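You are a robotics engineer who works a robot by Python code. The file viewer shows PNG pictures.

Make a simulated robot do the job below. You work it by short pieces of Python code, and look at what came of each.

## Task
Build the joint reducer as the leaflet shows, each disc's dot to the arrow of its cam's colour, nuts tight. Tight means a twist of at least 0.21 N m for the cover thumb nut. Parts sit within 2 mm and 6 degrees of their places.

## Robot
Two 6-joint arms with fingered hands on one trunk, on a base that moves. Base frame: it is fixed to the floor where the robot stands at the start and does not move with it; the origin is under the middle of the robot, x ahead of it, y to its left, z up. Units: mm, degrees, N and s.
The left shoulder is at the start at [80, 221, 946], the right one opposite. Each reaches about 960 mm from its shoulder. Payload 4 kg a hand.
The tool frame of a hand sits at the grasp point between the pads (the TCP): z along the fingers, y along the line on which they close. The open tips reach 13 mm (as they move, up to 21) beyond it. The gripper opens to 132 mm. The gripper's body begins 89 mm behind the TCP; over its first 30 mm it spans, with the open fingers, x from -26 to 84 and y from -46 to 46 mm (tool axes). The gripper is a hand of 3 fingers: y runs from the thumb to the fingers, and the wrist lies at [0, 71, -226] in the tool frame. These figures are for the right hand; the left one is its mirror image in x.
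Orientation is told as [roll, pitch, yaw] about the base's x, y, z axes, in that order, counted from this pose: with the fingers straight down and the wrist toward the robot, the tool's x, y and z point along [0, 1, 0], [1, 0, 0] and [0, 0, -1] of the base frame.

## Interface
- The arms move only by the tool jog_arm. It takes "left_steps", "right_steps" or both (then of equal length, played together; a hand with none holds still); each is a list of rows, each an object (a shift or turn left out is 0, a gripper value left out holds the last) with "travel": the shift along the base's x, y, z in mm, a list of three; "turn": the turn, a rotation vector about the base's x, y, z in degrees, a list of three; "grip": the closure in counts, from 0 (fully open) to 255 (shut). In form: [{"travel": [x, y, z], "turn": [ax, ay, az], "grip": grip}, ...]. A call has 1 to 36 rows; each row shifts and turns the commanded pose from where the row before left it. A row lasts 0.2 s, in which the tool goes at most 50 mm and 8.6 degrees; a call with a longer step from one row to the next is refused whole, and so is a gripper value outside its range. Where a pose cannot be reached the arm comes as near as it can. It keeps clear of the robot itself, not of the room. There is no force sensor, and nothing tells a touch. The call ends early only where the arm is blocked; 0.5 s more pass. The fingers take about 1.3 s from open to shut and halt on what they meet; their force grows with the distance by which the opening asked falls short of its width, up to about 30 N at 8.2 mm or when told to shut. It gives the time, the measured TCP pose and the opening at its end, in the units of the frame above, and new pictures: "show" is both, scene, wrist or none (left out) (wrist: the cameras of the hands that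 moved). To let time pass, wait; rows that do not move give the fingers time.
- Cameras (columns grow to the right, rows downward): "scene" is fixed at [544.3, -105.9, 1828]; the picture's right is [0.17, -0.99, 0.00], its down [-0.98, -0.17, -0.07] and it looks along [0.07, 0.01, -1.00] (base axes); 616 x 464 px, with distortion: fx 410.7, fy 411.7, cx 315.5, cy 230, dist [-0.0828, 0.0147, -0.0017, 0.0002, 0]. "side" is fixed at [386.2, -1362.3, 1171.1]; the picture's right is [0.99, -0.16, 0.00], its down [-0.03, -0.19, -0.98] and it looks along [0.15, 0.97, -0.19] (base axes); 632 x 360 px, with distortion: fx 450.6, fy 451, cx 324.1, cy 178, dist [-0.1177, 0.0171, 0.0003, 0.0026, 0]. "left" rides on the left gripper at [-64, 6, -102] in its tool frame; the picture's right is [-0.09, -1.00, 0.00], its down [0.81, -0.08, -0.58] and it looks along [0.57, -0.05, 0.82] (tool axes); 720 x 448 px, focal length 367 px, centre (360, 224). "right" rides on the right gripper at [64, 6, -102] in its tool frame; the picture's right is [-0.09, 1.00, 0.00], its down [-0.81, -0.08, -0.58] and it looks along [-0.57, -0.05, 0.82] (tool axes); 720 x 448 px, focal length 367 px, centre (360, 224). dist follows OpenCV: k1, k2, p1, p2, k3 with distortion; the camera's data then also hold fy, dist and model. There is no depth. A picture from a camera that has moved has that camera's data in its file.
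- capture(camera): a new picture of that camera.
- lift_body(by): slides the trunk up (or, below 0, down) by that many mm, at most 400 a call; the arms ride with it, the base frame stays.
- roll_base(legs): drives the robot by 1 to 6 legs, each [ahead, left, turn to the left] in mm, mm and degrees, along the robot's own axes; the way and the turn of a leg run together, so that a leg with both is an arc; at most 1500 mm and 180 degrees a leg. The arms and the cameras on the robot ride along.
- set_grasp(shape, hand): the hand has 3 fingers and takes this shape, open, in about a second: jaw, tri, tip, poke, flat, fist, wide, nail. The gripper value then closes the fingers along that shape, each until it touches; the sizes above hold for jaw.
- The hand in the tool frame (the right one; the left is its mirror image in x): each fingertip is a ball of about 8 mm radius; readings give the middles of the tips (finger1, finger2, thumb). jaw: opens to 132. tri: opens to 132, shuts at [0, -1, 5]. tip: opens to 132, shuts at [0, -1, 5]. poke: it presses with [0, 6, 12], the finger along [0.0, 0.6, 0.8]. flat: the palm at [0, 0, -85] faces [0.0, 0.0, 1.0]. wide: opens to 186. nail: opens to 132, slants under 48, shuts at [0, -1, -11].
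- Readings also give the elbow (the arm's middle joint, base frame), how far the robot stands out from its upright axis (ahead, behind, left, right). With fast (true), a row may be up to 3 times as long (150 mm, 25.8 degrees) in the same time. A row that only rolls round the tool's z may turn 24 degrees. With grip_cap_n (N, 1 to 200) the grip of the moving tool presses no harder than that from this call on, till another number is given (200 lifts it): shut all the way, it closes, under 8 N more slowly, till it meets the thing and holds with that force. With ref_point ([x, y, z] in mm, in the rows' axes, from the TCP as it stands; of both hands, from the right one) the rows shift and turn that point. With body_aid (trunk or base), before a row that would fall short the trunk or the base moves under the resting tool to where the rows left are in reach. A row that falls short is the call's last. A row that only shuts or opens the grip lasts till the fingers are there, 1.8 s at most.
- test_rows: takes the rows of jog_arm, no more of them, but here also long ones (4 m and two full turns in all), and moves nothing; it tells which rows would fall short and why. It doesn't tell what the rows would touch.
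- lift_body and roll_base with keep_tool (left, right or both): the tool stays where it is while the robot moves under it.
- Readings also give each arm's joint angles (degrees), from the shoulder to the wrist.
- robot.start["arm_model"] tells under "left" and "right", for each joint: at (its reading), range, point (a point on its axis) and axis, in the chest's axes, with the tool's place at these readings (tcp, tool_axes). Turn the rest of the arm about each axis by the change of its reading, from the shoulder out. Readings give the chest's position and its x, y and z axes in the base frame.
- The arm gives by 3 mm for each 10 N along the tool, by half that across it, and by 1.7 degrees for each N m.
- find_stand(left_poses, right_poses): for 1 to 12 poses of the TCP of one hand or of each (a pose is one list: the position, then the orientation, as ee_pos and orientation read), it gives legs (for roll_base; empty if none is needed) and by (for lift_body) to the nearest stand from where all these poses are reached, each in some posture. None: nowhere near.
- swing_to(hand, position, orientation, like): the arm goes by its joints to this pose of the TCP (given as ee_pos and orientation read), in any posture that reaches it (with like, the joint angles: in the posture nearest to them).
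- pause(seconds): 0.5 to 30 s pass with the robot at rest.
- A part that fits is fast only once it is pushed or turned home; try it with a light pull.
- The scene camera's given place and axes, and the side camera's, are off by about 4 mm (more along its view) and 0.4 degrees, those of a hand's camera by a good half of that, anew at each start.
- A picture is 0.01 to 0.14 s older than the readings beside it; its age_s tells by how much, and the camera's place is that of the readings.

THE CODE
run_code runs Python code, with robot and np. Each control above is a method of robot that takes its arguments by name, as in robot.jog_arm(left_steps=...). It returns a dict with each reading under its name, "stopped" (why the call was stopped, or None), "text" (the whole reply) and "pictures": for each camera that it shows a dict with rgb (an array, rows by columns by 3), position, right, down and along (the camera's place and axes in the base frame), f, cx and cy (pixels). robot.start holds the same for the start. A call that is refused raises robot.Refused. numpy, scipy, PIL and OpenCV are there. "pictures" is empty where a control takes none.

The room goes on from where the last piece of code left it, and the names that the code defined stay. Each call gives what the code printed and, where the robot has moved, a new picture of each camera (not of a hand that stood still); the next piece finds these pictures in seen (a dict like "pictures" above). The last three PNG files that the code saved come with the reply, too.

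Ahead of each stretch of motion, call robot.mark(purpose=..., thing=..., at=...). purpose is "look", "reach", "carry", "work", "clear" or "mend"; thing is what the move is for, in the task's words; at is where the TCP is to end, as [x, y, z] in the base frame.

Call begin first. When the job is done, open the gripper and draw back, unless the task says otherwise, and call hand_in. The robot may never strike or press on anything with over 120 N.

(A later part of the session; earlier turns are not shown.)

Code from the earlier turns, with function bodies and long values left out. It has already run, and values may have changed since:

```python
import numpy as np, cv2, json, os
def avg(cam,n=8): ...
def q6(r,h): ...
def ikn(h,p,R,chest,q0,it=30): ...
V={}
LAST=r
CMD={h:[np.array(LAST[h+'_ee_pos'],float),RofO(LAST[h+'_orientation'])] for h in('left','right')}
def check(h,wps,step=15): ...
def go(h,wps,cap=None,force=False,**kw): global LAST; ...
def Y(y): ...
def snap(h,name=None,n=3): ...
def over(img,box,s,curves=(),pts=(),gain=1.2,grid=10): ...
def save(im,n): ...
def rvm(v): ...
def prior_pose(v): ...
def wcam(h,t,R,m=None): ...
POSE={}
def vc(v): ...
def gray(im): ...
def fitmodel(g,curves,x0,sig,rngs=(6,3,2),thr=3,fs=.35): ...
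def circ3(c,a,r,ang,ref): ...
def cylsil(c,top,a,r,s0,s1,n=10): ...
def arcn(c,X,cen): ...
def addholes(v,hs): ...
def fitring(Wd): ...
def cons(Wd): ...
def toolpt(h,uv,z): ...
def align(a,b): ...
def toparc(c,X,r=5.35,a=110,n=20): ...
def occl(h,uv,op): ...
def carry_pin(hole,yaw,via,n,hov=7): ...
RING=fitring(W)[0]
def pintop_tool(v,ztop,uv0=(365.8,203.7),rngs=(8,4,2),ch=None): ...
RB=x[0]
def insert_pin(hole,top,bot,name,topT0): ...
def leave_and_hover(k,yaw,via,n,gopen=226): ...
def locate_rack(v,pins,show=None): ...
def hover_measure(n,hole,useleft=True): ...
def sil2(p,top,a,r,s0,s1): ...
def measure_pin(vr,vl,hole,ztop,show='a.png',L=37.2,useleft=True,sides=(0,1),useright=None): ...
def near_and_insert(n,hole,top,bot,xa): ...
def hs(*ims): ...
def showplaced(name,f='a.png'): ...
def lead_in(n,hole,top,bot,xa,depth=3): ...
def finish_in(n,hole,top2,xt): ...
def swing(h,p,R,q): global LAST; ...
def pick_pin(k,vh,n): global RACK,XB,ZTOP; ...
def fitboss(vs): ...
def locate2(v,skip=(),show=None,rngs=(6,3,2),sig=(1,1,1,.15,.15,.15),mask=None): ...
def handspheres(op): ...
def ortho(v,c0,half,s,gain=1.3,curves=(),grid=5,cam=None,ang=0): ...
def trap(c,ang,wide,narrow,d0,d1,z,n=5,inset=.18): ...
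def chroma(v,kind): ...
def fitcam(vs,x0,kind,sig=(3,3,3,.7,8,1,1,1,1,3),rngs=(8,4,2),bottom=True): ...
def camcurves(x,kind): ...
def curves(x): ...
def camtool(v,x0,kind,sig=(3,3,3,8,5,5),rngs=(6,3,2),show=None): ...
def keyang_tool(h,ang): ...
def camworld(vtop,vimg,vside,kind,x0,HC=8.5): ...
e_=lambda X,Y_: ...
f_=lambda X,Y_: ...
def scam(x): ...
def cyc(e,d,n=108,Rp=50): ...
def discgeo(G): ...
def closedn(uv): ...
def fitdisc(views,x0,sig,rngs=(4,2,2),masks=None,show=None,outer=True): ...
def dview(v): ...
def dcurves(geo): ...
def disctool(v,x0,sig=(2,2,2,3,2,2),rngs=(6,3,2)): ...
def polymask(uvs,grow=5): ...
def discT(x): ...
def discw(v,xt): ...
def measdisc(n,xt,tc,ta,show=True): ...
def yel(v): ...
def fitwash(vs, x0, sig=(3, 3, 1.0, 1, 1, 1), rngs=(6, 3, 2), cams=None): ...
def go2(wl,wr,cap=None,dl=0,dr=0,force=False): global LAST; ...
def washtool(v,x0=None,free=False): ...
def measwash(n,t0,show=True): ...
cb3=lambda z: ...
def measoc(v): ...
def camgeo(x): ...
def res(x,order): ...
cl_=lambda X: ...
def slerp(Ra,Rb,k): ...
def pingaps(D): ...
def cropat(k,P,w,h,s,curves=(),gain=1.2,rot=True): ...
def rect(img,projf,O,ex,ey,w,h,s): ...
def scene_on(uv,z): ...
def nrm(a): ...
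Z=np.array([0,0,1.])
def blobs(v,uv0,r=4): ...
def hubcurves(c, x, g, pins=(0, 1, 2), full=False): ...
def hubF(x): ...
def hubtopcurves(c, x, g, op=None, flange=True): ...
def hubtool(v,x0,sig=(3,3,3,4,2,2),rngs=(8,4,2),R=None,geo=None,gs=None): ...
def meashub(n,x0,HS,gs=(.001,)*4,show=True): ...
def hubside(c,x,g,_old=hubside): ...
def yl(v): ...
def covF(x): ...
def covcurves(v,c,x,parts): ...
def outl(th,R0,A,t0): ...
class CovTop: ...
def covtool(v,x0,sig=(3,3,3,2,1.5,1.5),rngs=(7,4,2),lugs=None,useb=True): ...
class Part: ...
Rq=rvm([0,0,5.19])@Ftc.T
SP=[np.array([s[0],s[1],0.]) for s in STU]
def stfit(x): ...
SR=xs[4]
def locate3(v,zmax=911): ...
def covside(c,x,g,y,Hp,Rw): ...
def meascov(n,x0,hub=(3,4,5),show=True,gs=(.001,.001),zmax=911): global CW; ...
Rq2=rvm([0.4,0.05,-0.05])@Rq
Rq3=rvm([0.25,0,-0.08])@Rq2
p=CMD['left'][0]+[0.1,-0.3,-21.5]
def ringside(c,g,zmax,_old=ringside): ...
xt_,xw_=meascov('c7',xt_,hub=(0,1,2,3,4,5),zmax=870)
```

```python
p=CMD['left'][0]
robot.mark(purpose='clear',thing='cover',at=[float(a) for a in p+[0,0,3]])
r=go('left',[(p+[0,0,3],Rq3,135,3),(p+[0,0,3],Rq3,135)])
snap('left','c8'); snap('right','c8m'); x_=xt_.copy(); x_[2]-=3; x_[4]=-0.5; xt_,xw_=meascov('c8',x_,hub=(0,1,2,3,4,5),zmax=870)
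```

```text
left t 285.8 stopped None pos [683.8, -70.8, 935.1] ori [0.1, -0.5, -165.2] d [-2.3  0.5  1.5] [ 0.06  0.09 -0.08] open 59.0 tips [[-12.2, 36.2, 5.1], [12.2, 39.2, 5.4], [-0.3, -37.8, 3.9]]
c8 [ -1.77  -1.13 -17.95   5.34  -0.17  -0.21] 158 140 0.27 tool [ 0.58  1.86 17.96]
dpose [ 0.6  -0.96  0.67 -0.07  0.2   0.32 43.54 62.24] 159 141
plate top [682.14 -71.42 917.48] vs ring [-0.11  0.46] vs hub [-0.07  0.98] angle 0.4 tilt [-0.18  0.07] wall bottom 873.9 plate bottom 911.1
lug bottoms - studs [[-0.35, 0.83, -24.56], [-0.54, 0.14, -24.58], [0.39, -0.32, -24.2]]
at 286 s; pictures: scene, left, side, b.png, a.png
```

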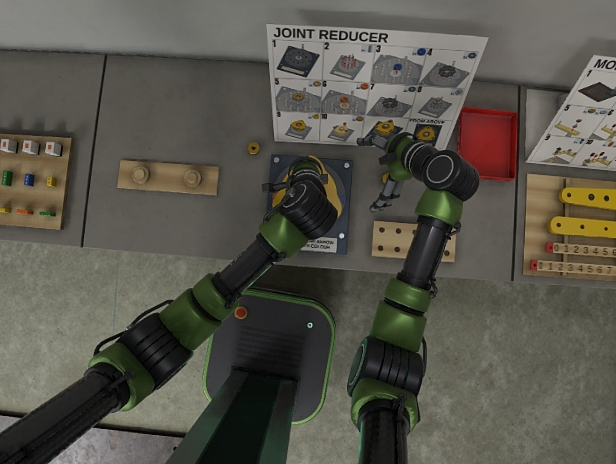

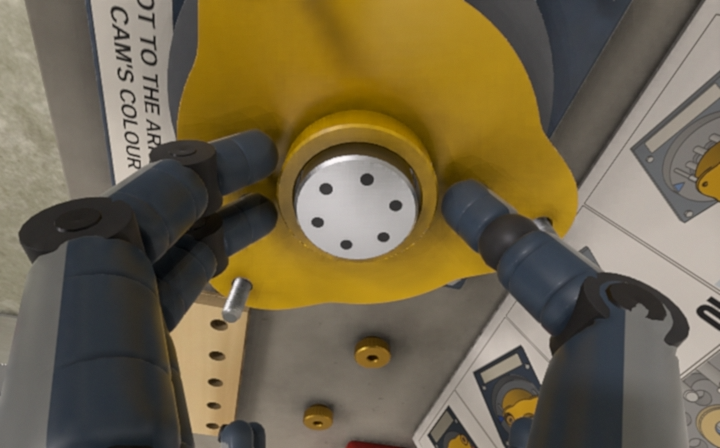

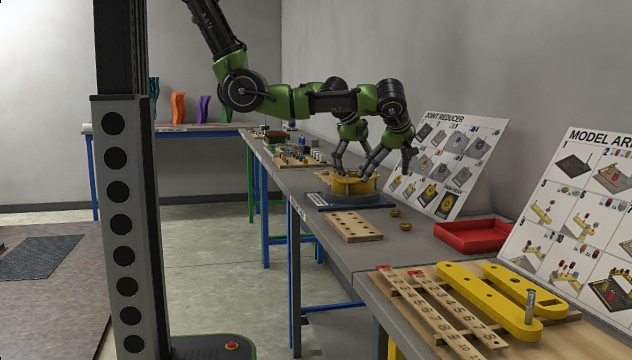

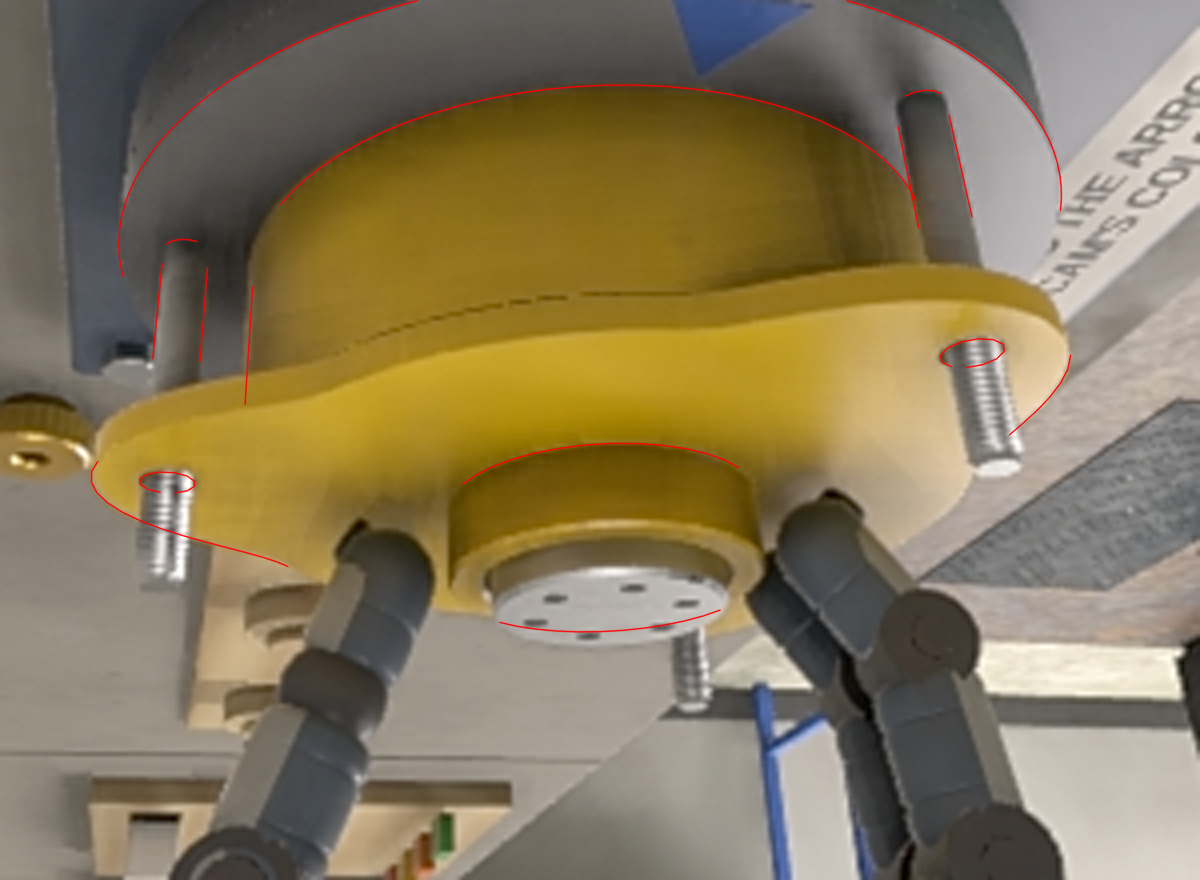

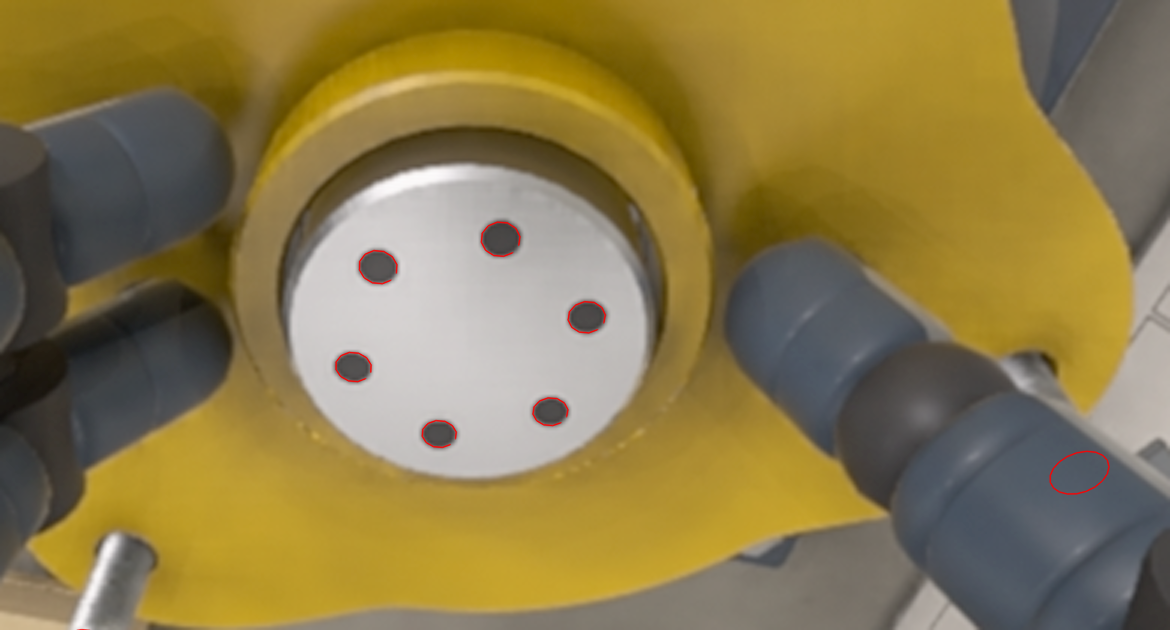

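```python
COVW=xw_.copy(); ch=np.array(LAST['chest position'])
def yawrange(h,P,ch,y0,q0,step=5):
    out={}
    for sg in(1,-1):
        q,e,mg=ikn(h,np.array(P,float),Y(y0),ch,q0,80); y=y0
        while abs(y-y0)<200:
            q2,e,mg=ikn(h,np.array(P,float),Y(y),ch,q,20)
            if e>1 or mg<2: break
            q=q2; y+=sg*step
        out[sg]=y-sg*step
    return out[-1],out[1]
for dz in(0,-60,40):
    c_=ch+[0,0,dz]
    print(dz,'left',[yawrange('left',np.r_[SP[k][:2],z],c_,210,q6(LAST,'left')) for k in(0,1) for z in(933,950)],'right',[yawrange('right',np.r_[SP[k][:2],z],c_,245,q6(LAST,'right')) for k in(0,2) for z in(933,950)])
print(yawrange('left',[779,81,857],ch,215,q6(LAST,'left')),yawrange('right',[759,-252,857],ch,230,q6(LAST,'right')),yawrange('right',[746,-370,857],ch,220,q6(LAST,'right')))
print(robot.start['arm_model']['left'])
save(hs(over(V['c8m']['rgb'],(455,225,495,280),16,gain=1.2,grid=10),over(V['h5']['rgb'],(660,65,720,150),8,gain=1.2,grid=20)),'a.png')
save(hs(over(V['o2']['rgb'],(190,270,280,350),7,gain=1.2,grid=20),over(V['w7']['rgb'],(10,230,100,310),7,gain=1.2,grid=20)),'b.png')
```

```text
0 left [(160, 255), (160, 265), (160, 265), (160, 260)] right [(205, 440), (205, 325), (200, 300), (200, 295)]
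-60 left [(160, 285), (165, 295), (160, 250), (160, 245)] right [(205, 310), (205, 305), (200, 285), (200, 280)]
40 left [(160, 235), (160, 245), (160, 275), (160, 270)] right [(205, 325), (205, 340), (200, 310), (200, 305)]
(175, 255) (185, 300) (175, 280)
{'at': [0.0, 37.02, 0.0, 56.01, 0.0, -104.25, -0.01], 'range': [[-107.0, 107.0], [-66.0, 124.0], [0.0, 0.0], [2.0, 147.0], [-164.0, 164.0], [-115.0, 115.0], [-172.0, 172.0]], 'point': [[76.5, 220.8, 104.0], [76.8, 220.8, 0.4], [144.9, 220.8, -89.2], [333.8, 220.8, -275.3], [445.2, 220.8, -307.0], [677.4, 220.8, -294.0], [664.0, 220.8, -362.7]], 'axis': [[-0.0033, -0.0001, 1.0], [0.0, -1.0, -0.0001], [0.0, 0.0, 0.0], [0.0, -1.0, -0.0001], [-0.9984, 0.0, -0.0562], [0.0, -1.0, -0.0001], [0.1913, -0.0001, 0.9815]], 'slides': [False, False, False, False, False, False, False], 'tcp': [724.9, 220.8, -525.6], 'tool_axes': [[0.0001, 1.0, 0.0001], [0.8749, -0.0002, 0.4843], [0.4843, 0.0, -0.8749]]}
at 286 s; pictures: a.png, b.png
```

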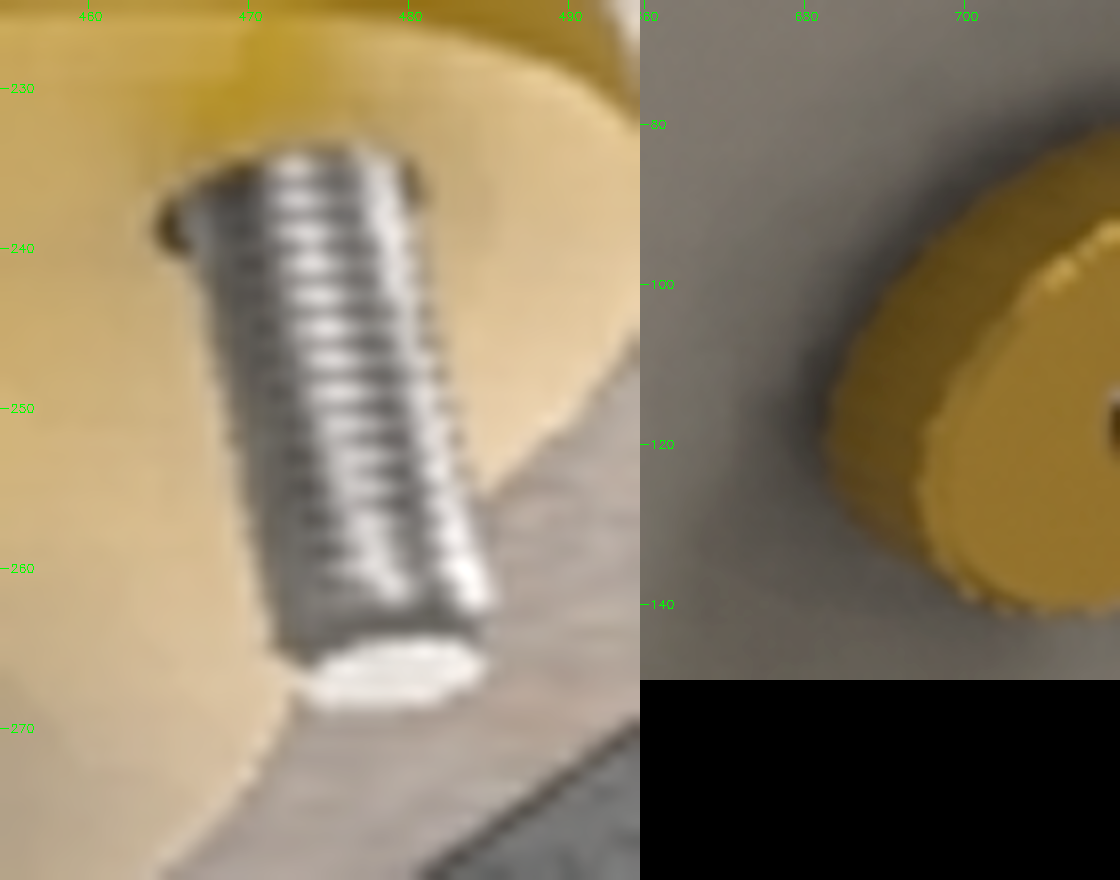

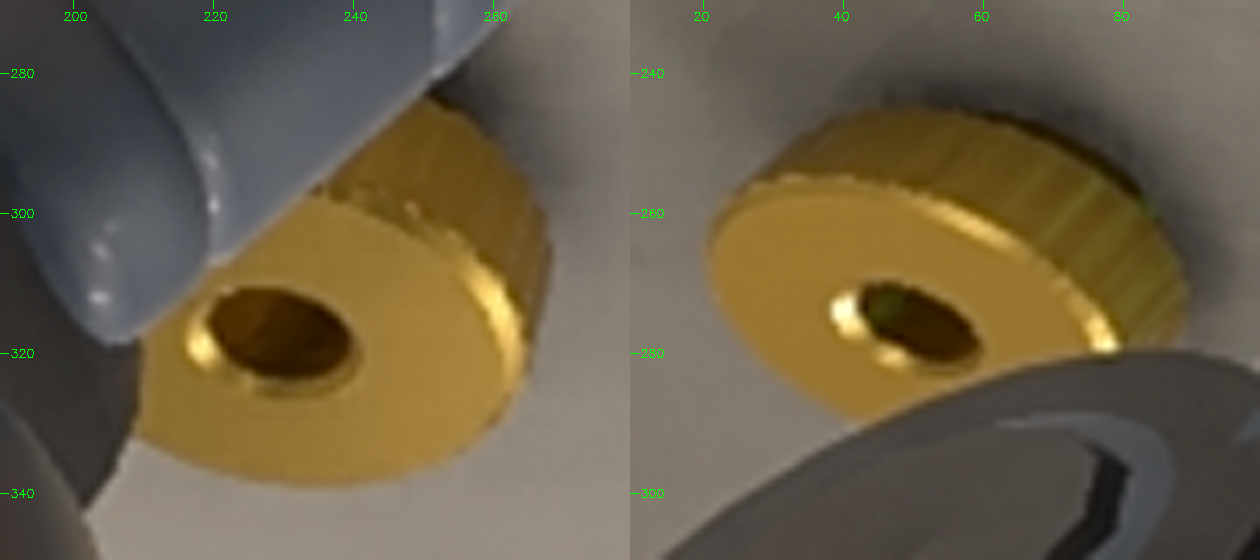

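```python
Rn=Y(218.); NC=np.array([778.9,81.0]); tg=np.r_[NC-1.2*Rn[:2,1],882.]-np.array([-2.0,1.0,1.0]); p=CMD['left'][0]
wps=[(p+[0,0,30],Rq3,150,20),(p+[25,50,36],Y(203),168),(np.r_[tg[:2]+[-8,-10],950],Y(216),168),(np.r_[tg[:2],910],Rn,168,35),(tg,Rn,168,18)]
print(check('left',wps))
robot.mark(purpose='reach',thing='thumb nut',at=[float(a) for a in tg])
r=go('left',wps,cap=14)
snap('left','n0'); snap('right','n0m'); POSE['n0']=prior_pose(V['n0']); print(POSE['n0'][0])
save(over(V['n0']['rgb'],(290,90,430,220),8,gain=1.3,grid=20),'a.png'); save(over(V['n0m']['rgb'],(230,130,530,350),4,gain=1.3,grid=20),'b.png')
```

```text
(np.float64(37.6), np.float64(0.0), array([ -20.,   27.,   54.,  -37.,  -63., -110.]))
left t 288.5 stopped None pos [779.5, 84.4, 880.9] ori [0.1, 0.0, -142.1] d [-2.3  3.7 -0.1] [-0.08 -0.06 -0.1 ] open 44.4 tips [[-12.0, 30.1, 4.6], [11.6, 29.6, 4.9], [0.8, -31.9, 3.8]]
[779.7901488   84.0847309  880.29005709]
at 289 s; pictures: scene, left, side, a.png, b.png
```

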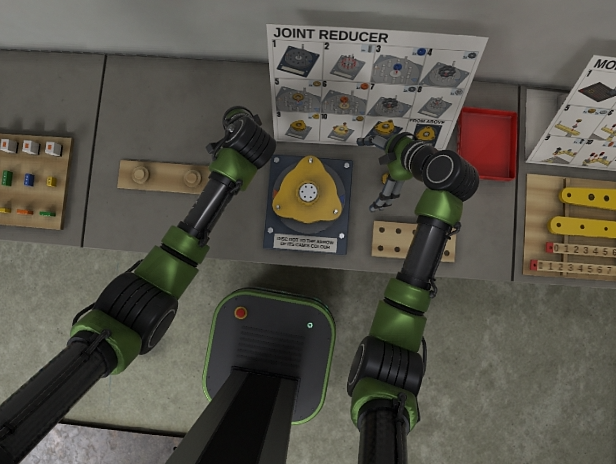

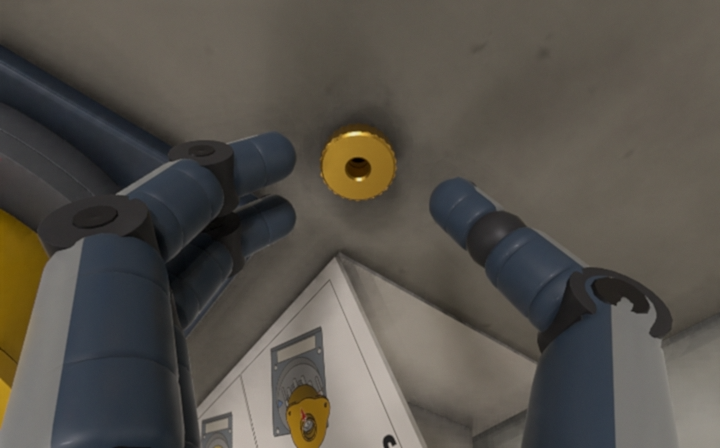

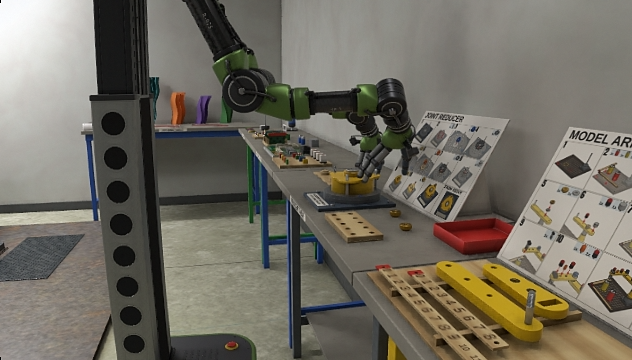

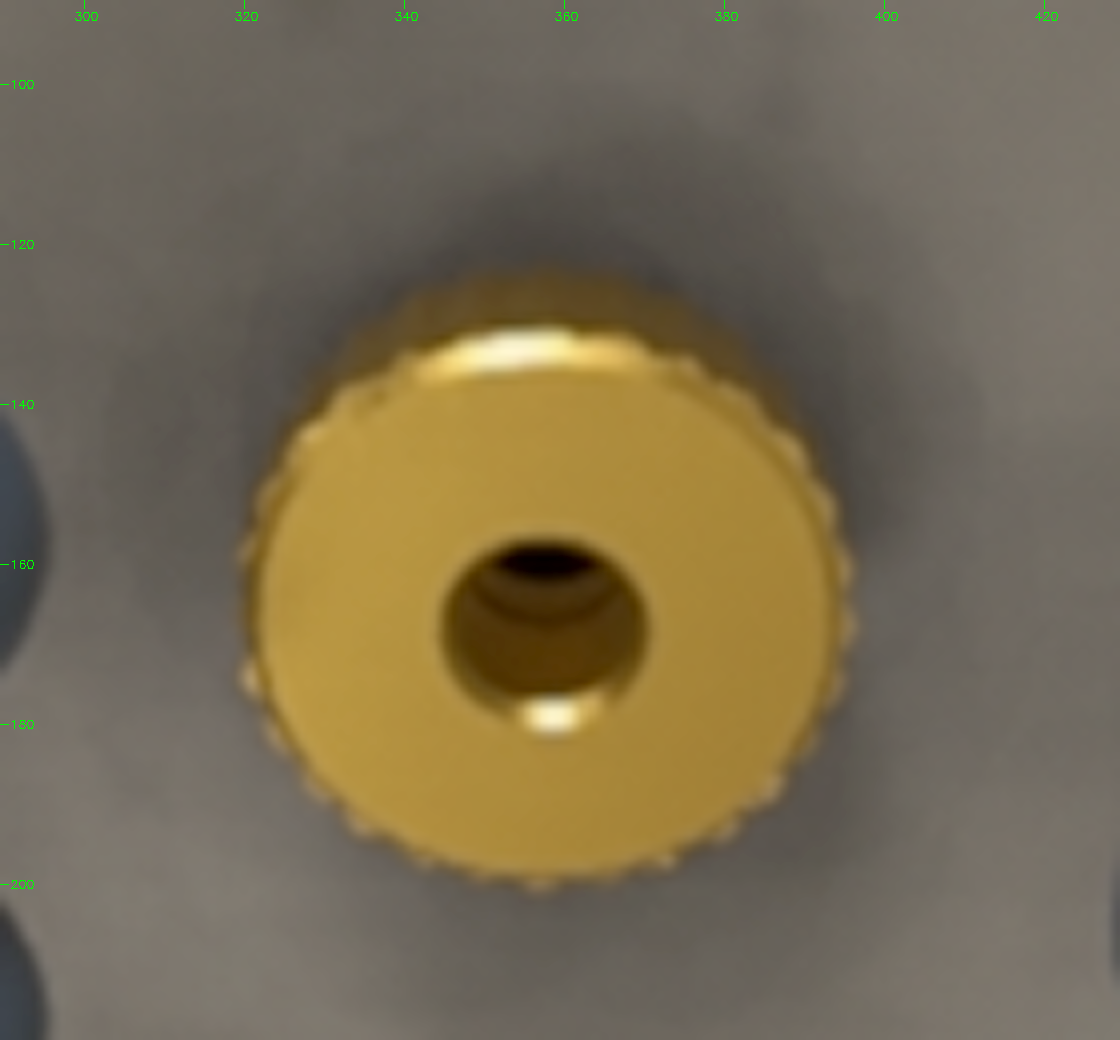

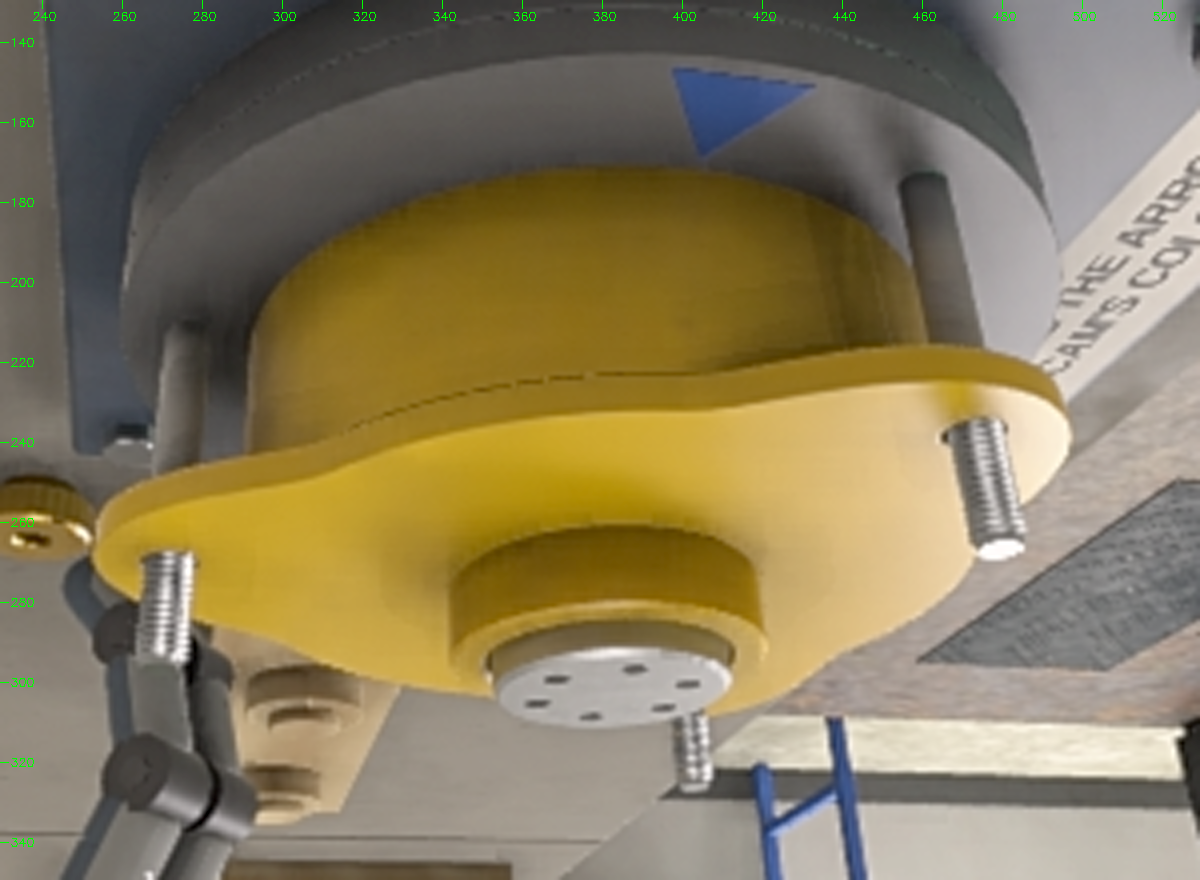

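```python
locate3('n0m',870)
cL,cR=vc('n0'),vc('n0m')
def nutF(x): return rvm([x[3],x[4],0])
# x: top centre(3), tilts(2), R(top face), Rh(hole chamfer top), Ro, Hk (depth of the knurl's lower corner)
def nutcurves(v,c,x,free=True,side=True):
    n=nutF(x)[:,2]; T=x[:3]; Rt,Rh_,Ro_,Hk=x[5:9]; d=T-c['position']; y=yel(v); g=gray(V[v]['rgb']); out=[]
    a=88 if free else 38
    uv,m=arcn(c,circ3(T-n*1.0,n,Ro_,np.linspace(-a,a,30 if free else 16),d),T); out.append((uv,-1,m,y))
    B=T-n*Hk; uv,m=arcn(c,circ3(B,n,Ro_,np.linspace(-a*.8,a*.8,20 if free else 14),-d),B); out.append((uv,-1,m,y))
    uv,m=arcn(c,circ3(T,n,Rh_,np.linspace(-120,120,20),-d),T); out.append((uv,1,m,g))
    return out
xn0,info=fitmodel(None,lambda x:nutcurves('n0',cL,x)+nutcurves('n0m',cR,x),[779,82,854,0,0,14,5,14.9,10],[3,3,3,.01,.01,.01,1,1,2],(6,3,2)); print(xn0.round(2),info['n'],info['inl'])
save(hs(over(V['n0']['rgb'],(305,110,410,215),7,[q[0] for q in nutcurves('n0',cL,xn0)],gain=1.3,grid=20),over(V['n0m']['rgb'],(212,235,262,280),16,[q[0] for q in nutcurves('n0m',cR,xn0)],gain=1.3,grid=10)),'a.png')
t,R=POSE['n0']; print(R.T@(xn0[:3]-t))
sd=avg('side',4); sd=sd['rgb'] if isinstance(sd,dict) else sd
save(hs(over(sd,(385,203,420,235),20,gain=1.3,grid=10),over(V['l3']['rgb'],(565,112,635,172),10,gain=1.3,grid=10)),'b.png')
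```

```text
[778.12  83.07 853.9    0.    -0.    14.     5.01  14.45   9.89] 135 108
[-0.25038675  1.94687291 26.3883727 ]
at 289 s; pictures: a.png, b.png
```

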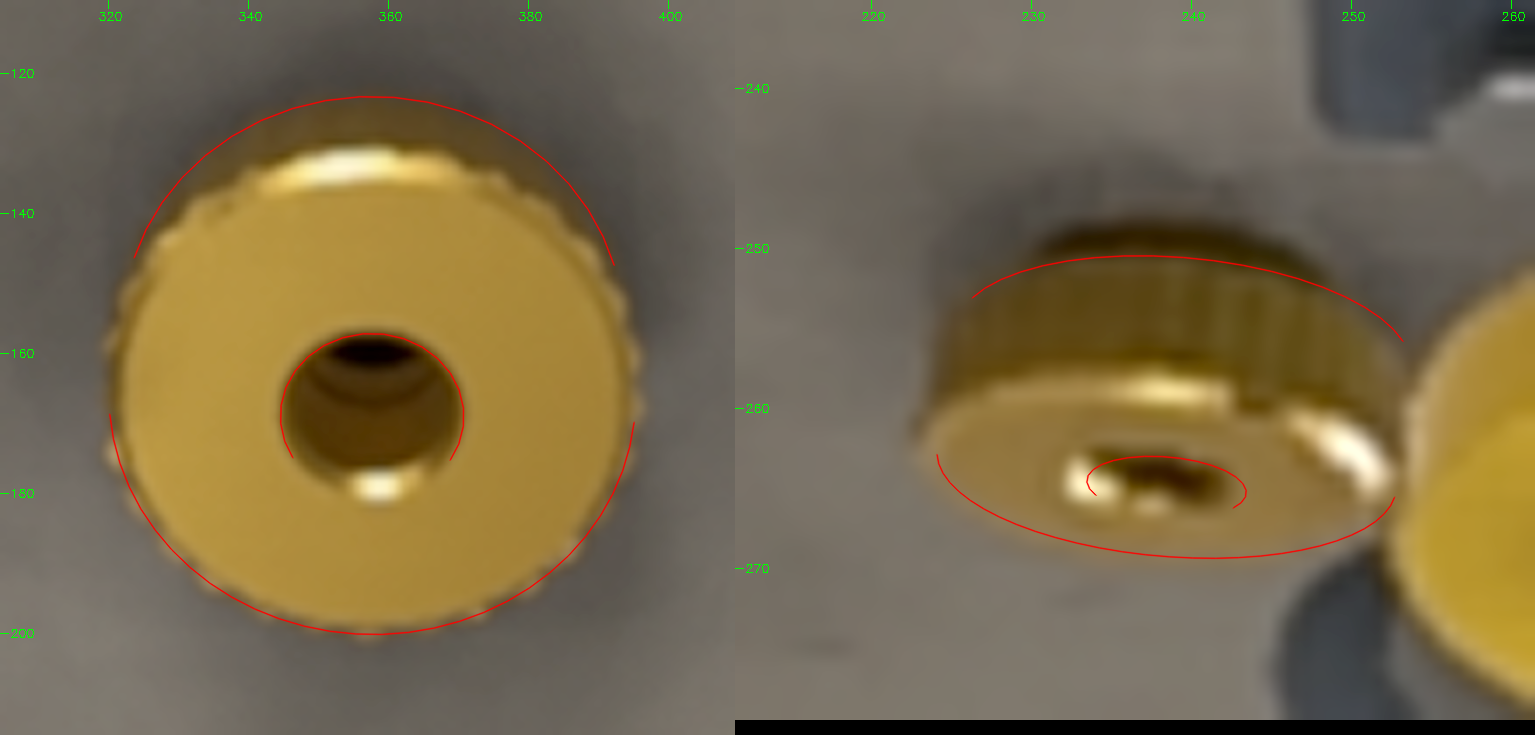

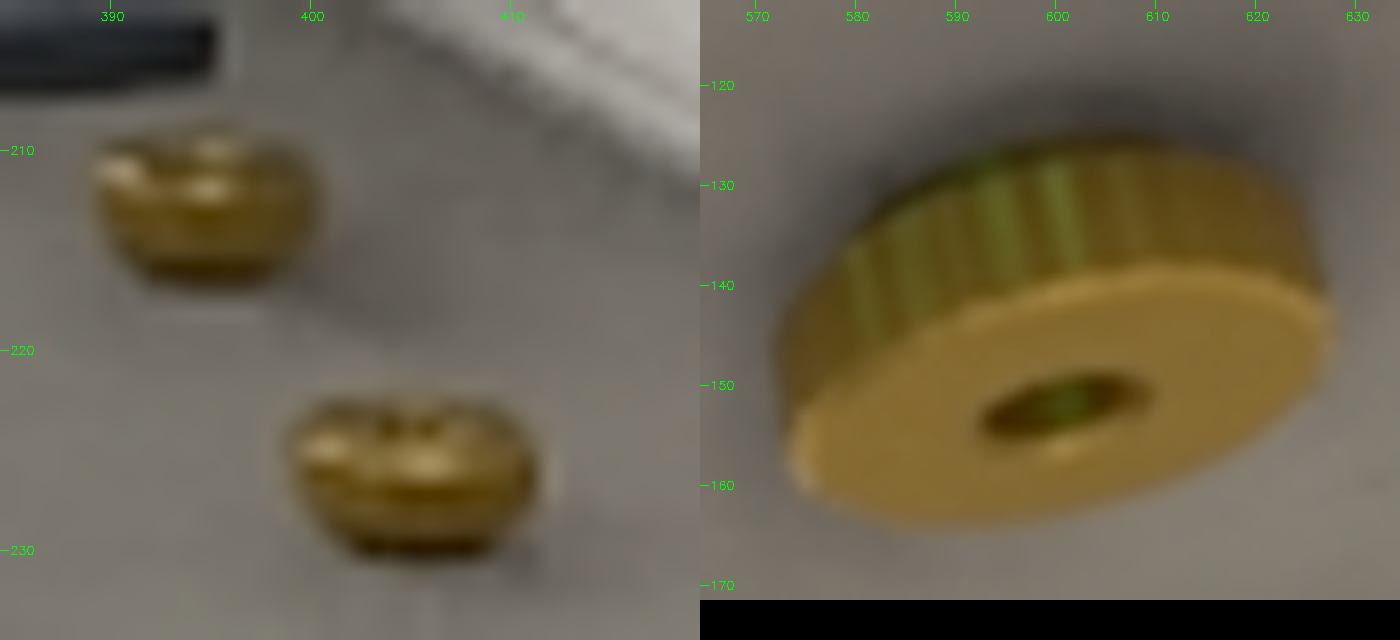

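```python
NG=xn0[5:9].copy()
def nuttool(v,x0,sig=(3,3,3,.01,.01),free=True,rngs=(7,4,2),gs=None):
    global NG
    h=V[v]['hand']; R=V[v]['cmd'][1]; c=wcam(h,np.zeros(3),R)
    x,info=fitmodel(None,lambda x:nutcurves(v,c,x,free),np.r_[x0[:5],NG],list(sig)+(gs or [.001]*4),rngs); print(v,'nut',x.round(2),info['n'],info['inl'],'tool',(R.T@x[:3]).round(2))
    return x,over(V[v]['rgb'],(280,125,440,265),6,[q[0] for q in nutcurves(v,c,x,free)],gain=1.3,grid=20)
p=CMD['left'][0]+Rn@[-0.25,0.5,24.3]
robot.mark(purpose='reach',thing='thumb nut',at=[float(a) for a in p])
r=go('left',[(p,Rn,175,10)])
snap('left','n1'); snap('right','n1m'); xn1,im=nuttool('n1',np.r_[Rn@[0,1.4,2],0,0]); save(im,'a.png'); print(prior_pose(V['n1'])[0])
save(over(V['n1m']['rgb'],(200,225,290,300),12,gain=1.5,grid=10),'b.png')
```

```text
left t 289.7 stopped None pos [779.7, 82.2, 856.8] ori [0.1, 0.0, -142.1] d [-1.6  1.6  0.1] [-0.08 -0.06 -0.1 ] open 41.4 tips [[-12.1, 28.9, 5.7], [11.8, 28.8, 5.6], [0.0, -30.3, 4.7]]
n1 nut [-1.1   0.26 -2.18 -0.   -0.   14.    5.01 14.45  9.89] 70 68 tool [-0.88  0.71  2.18]
[779.44228162  81.88200041 856.61343079]
at 290 s; pictures: scene, left, side, a.png, b.png
```

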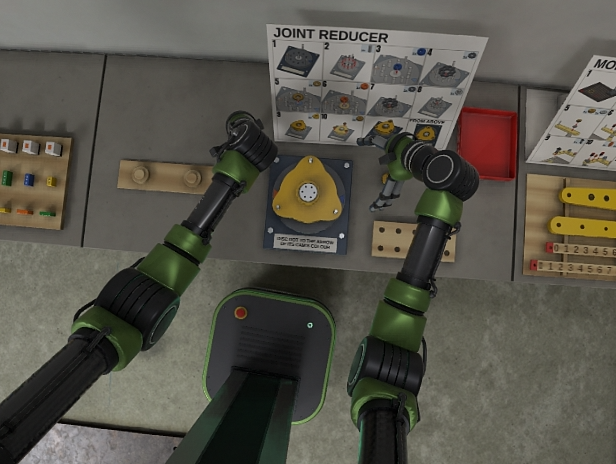

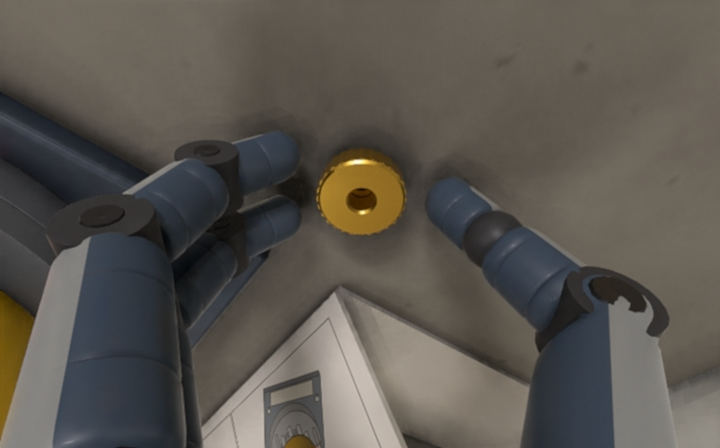

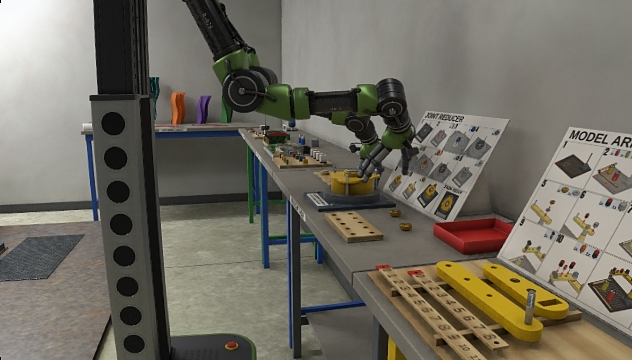

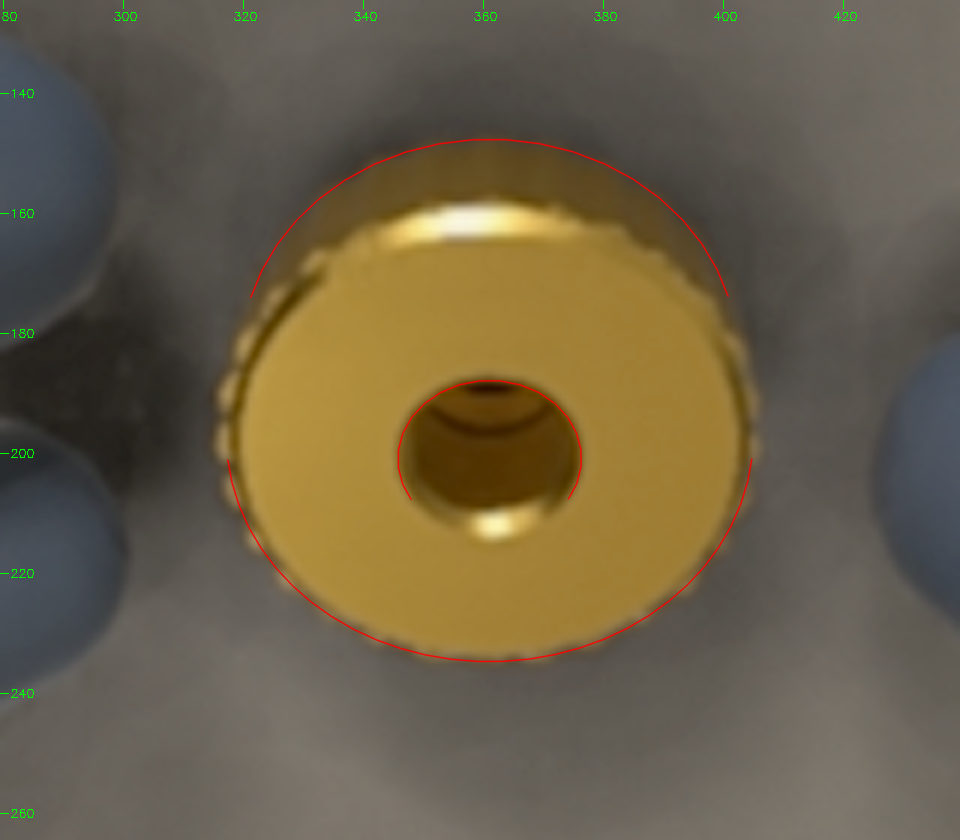

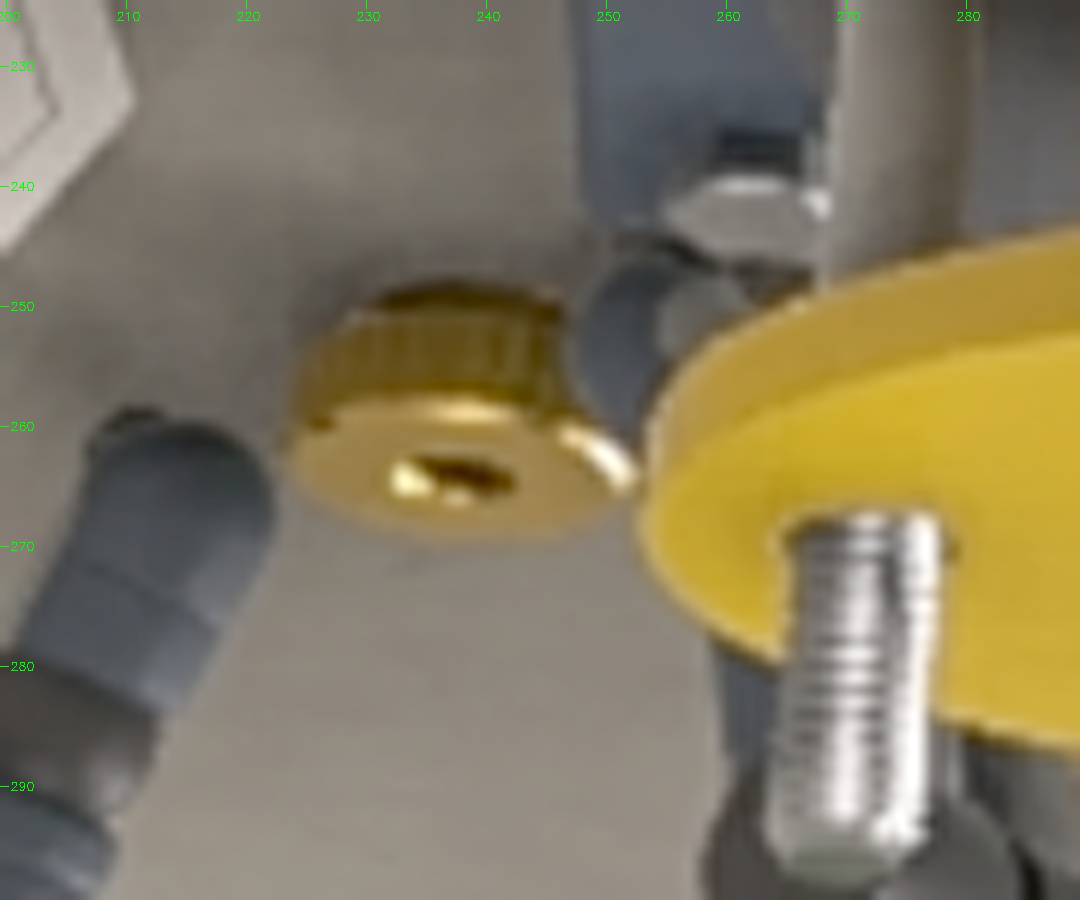

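```python
p=CMD['left'][0]+Rn@[-0.6,-0.4,0.8]
r=go('left',[(p,Rn,182),(p,Rn,255)],cap=10)
snap('left','n2'); xn2,im=nuttool('n2',np.r_[Rn@[0,1.4,1.4],0,0],free=False,sig=(2,2,2,1,1))
robot.mark(purpose='carry',thing='thumb nut',at=[float(a) for a in p+[0,0,20]])
r=go('left',[(p+[0,0,20],Rn,255,8)],cap=10)
snap('left','n3'); snap('right','n3m'); xn3,im=nuttool('n3',xn2,free=False,sig=(2,2,2,2,2)); save(im,'a.png'); save(over(V['n3m']['rgb'],(195,240,285,315),12,gain=1.5,grid=10),'b.png')
```

```text
left t 291.3 stopped None pos [779.5, 83.4, 854.8] ori [0.1, 0.0, -142.1] d [-1.7  2.1 -1.1] [-0.08 -0.06 -0.1 ] open 23.8 tips [[-12.3, 17.8, 5.1], [13.0, 20.5, 5.0], [-0.1, -19.6, 2.5]]
n2 nut [-1.4  -1.76 -0.61 -0.3  -1.37 14.    5.01 14.45  9.89] 50 50 tool [0.52 2.19 0.61]
left t 292.8 stopped None pos [777.7, 84.4, 876.1] ori [0.1, 0.0, -142.1] d [-3.5  3.1  0.2] [-0.08 -0.06 -0.1 ] open 22.4 tips [[-12.2, 17.1, 4.8], [13.0, 20.5, 5.0], [-0.1, -19.6, 2.5]]
n3 nut [-0.94 -2.76 -2.    0.54 -0.95 14.    5.01 14.45  9.89] 50 50 tool [1.59 2.44 2.  ]
at 293 s; pictures: scene, left, side, a.png, b.png
```

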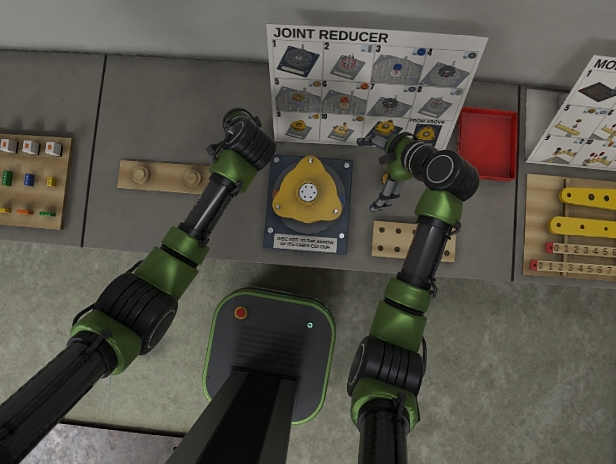

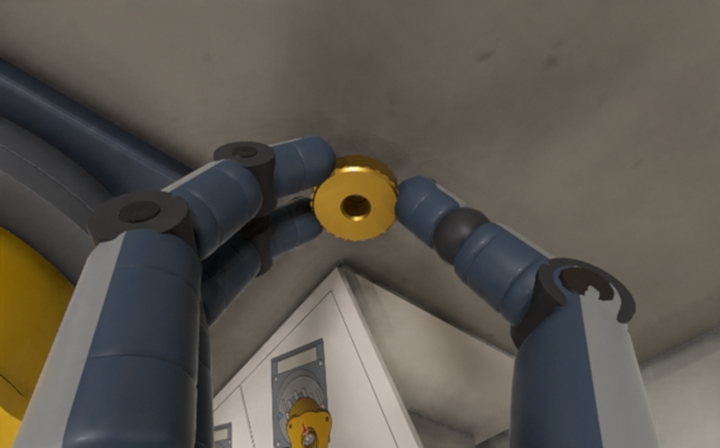

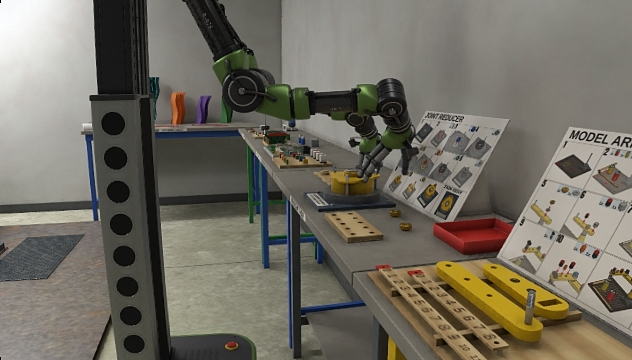

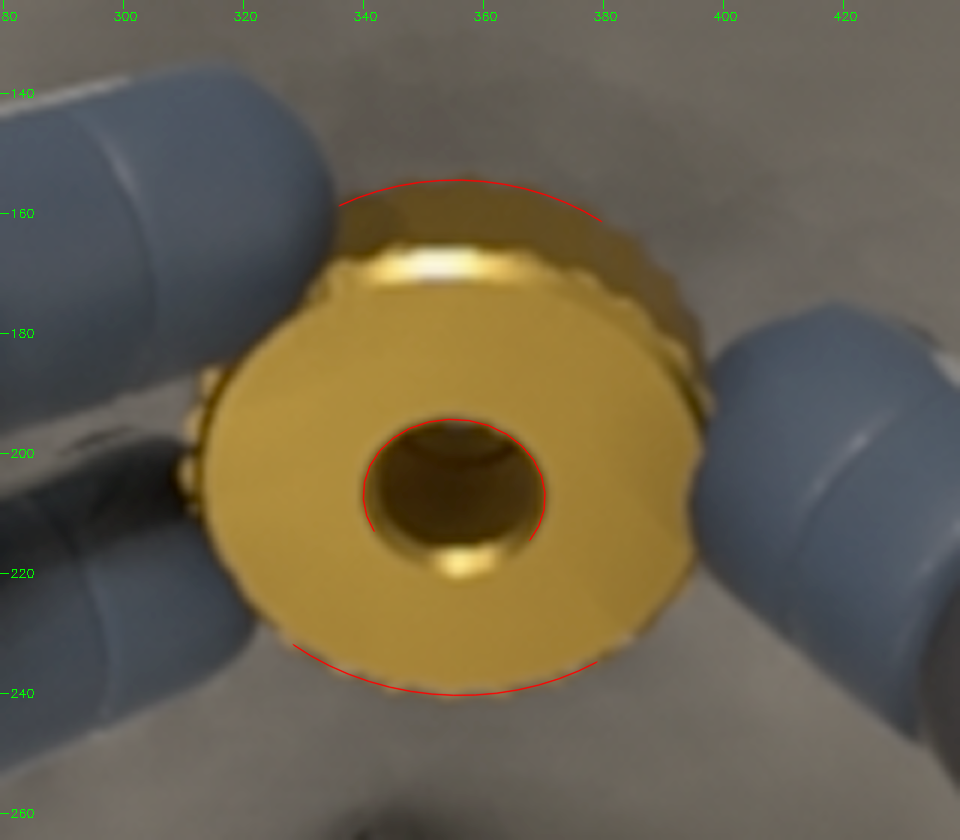

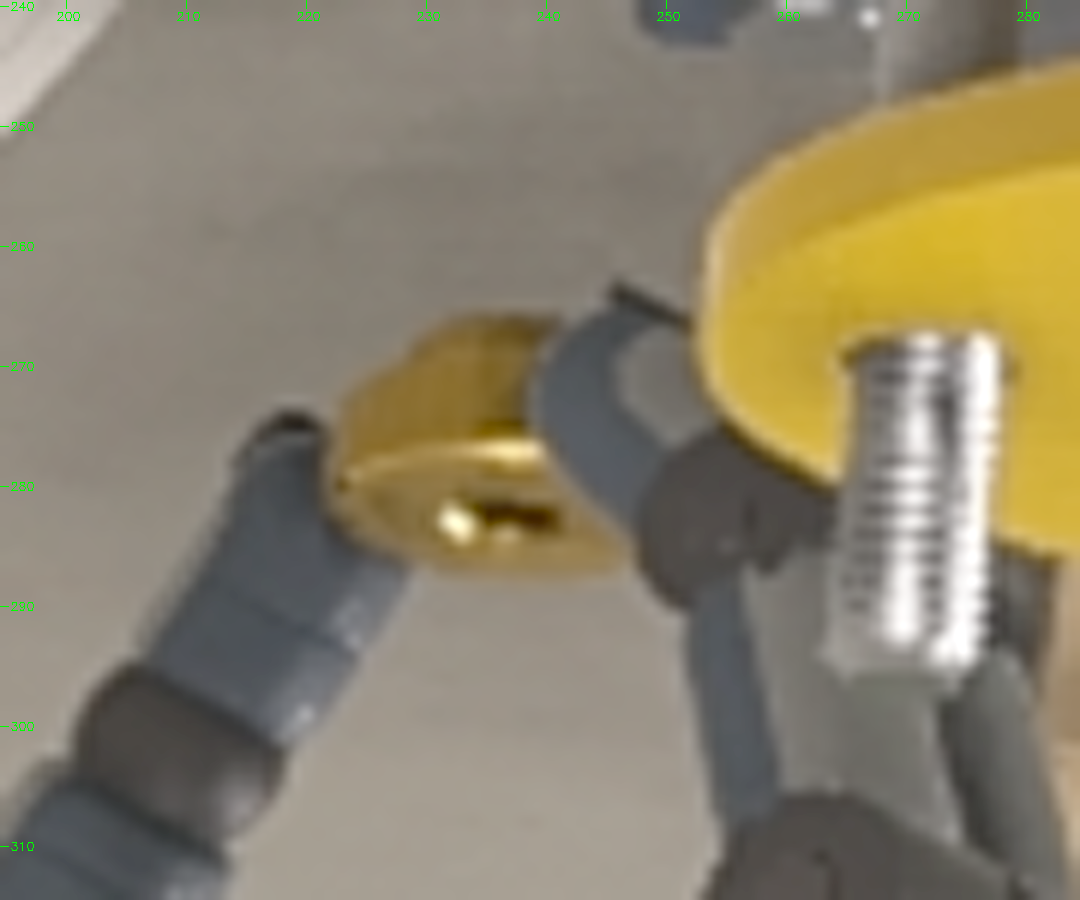

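```python
Tn=Rn.T@xn3[:3]; Rs=Y(256.); tg=np.r_[SP[1][:2],954.5]-Rs@Tn-np.array([-2.2,1.0,1.2]); print(tg)
p0=CMD['left'][0]
wps=[(p0+[-6,0,45],Y(221),None,25),(np.array([730,55,968.]),Y(234),None,35),(np.r_[tg[:2]+[14,10],974],Y(252),None,35),(np.r_[tg[:2],968],Rs,None,15),(tg,Rs,None,6)]
print(check('left',wps))
robot.mark(purpose='carry',thing='thumb nut',at=[float(a) for a in tg])
r=go('left',wps,cap=10)
snap('left','n4'); snap('right','n4m'); save(V['n4']['rgb'],'a.png'); save(over(V['n4m']['rgb'],(350,280,460,380),10,gain=1.3,grid=10),'b.png')
```

```text
[640.84712019  -9.65474121 955.29980413]
(np.float64(2.6), np.float64(0.0), array([ -36.,   19.,   79.,  -39., -111.,  -78.]))
left t 295.8 stopped None pos [638.1, -7.2, 956.5] ori [-0.4, 0.0, -104.0] d [-2.7  2.5  1.2] [ 0.1   0.39 -0.  ] open 22.2 tips [[-12.2, 17.1, 4.8], [13.0, 20.5, 5.0], [-0.1, -19.6, 2.5]]
at 296 s; pictures: scene, left, side, a.png, b.png
```

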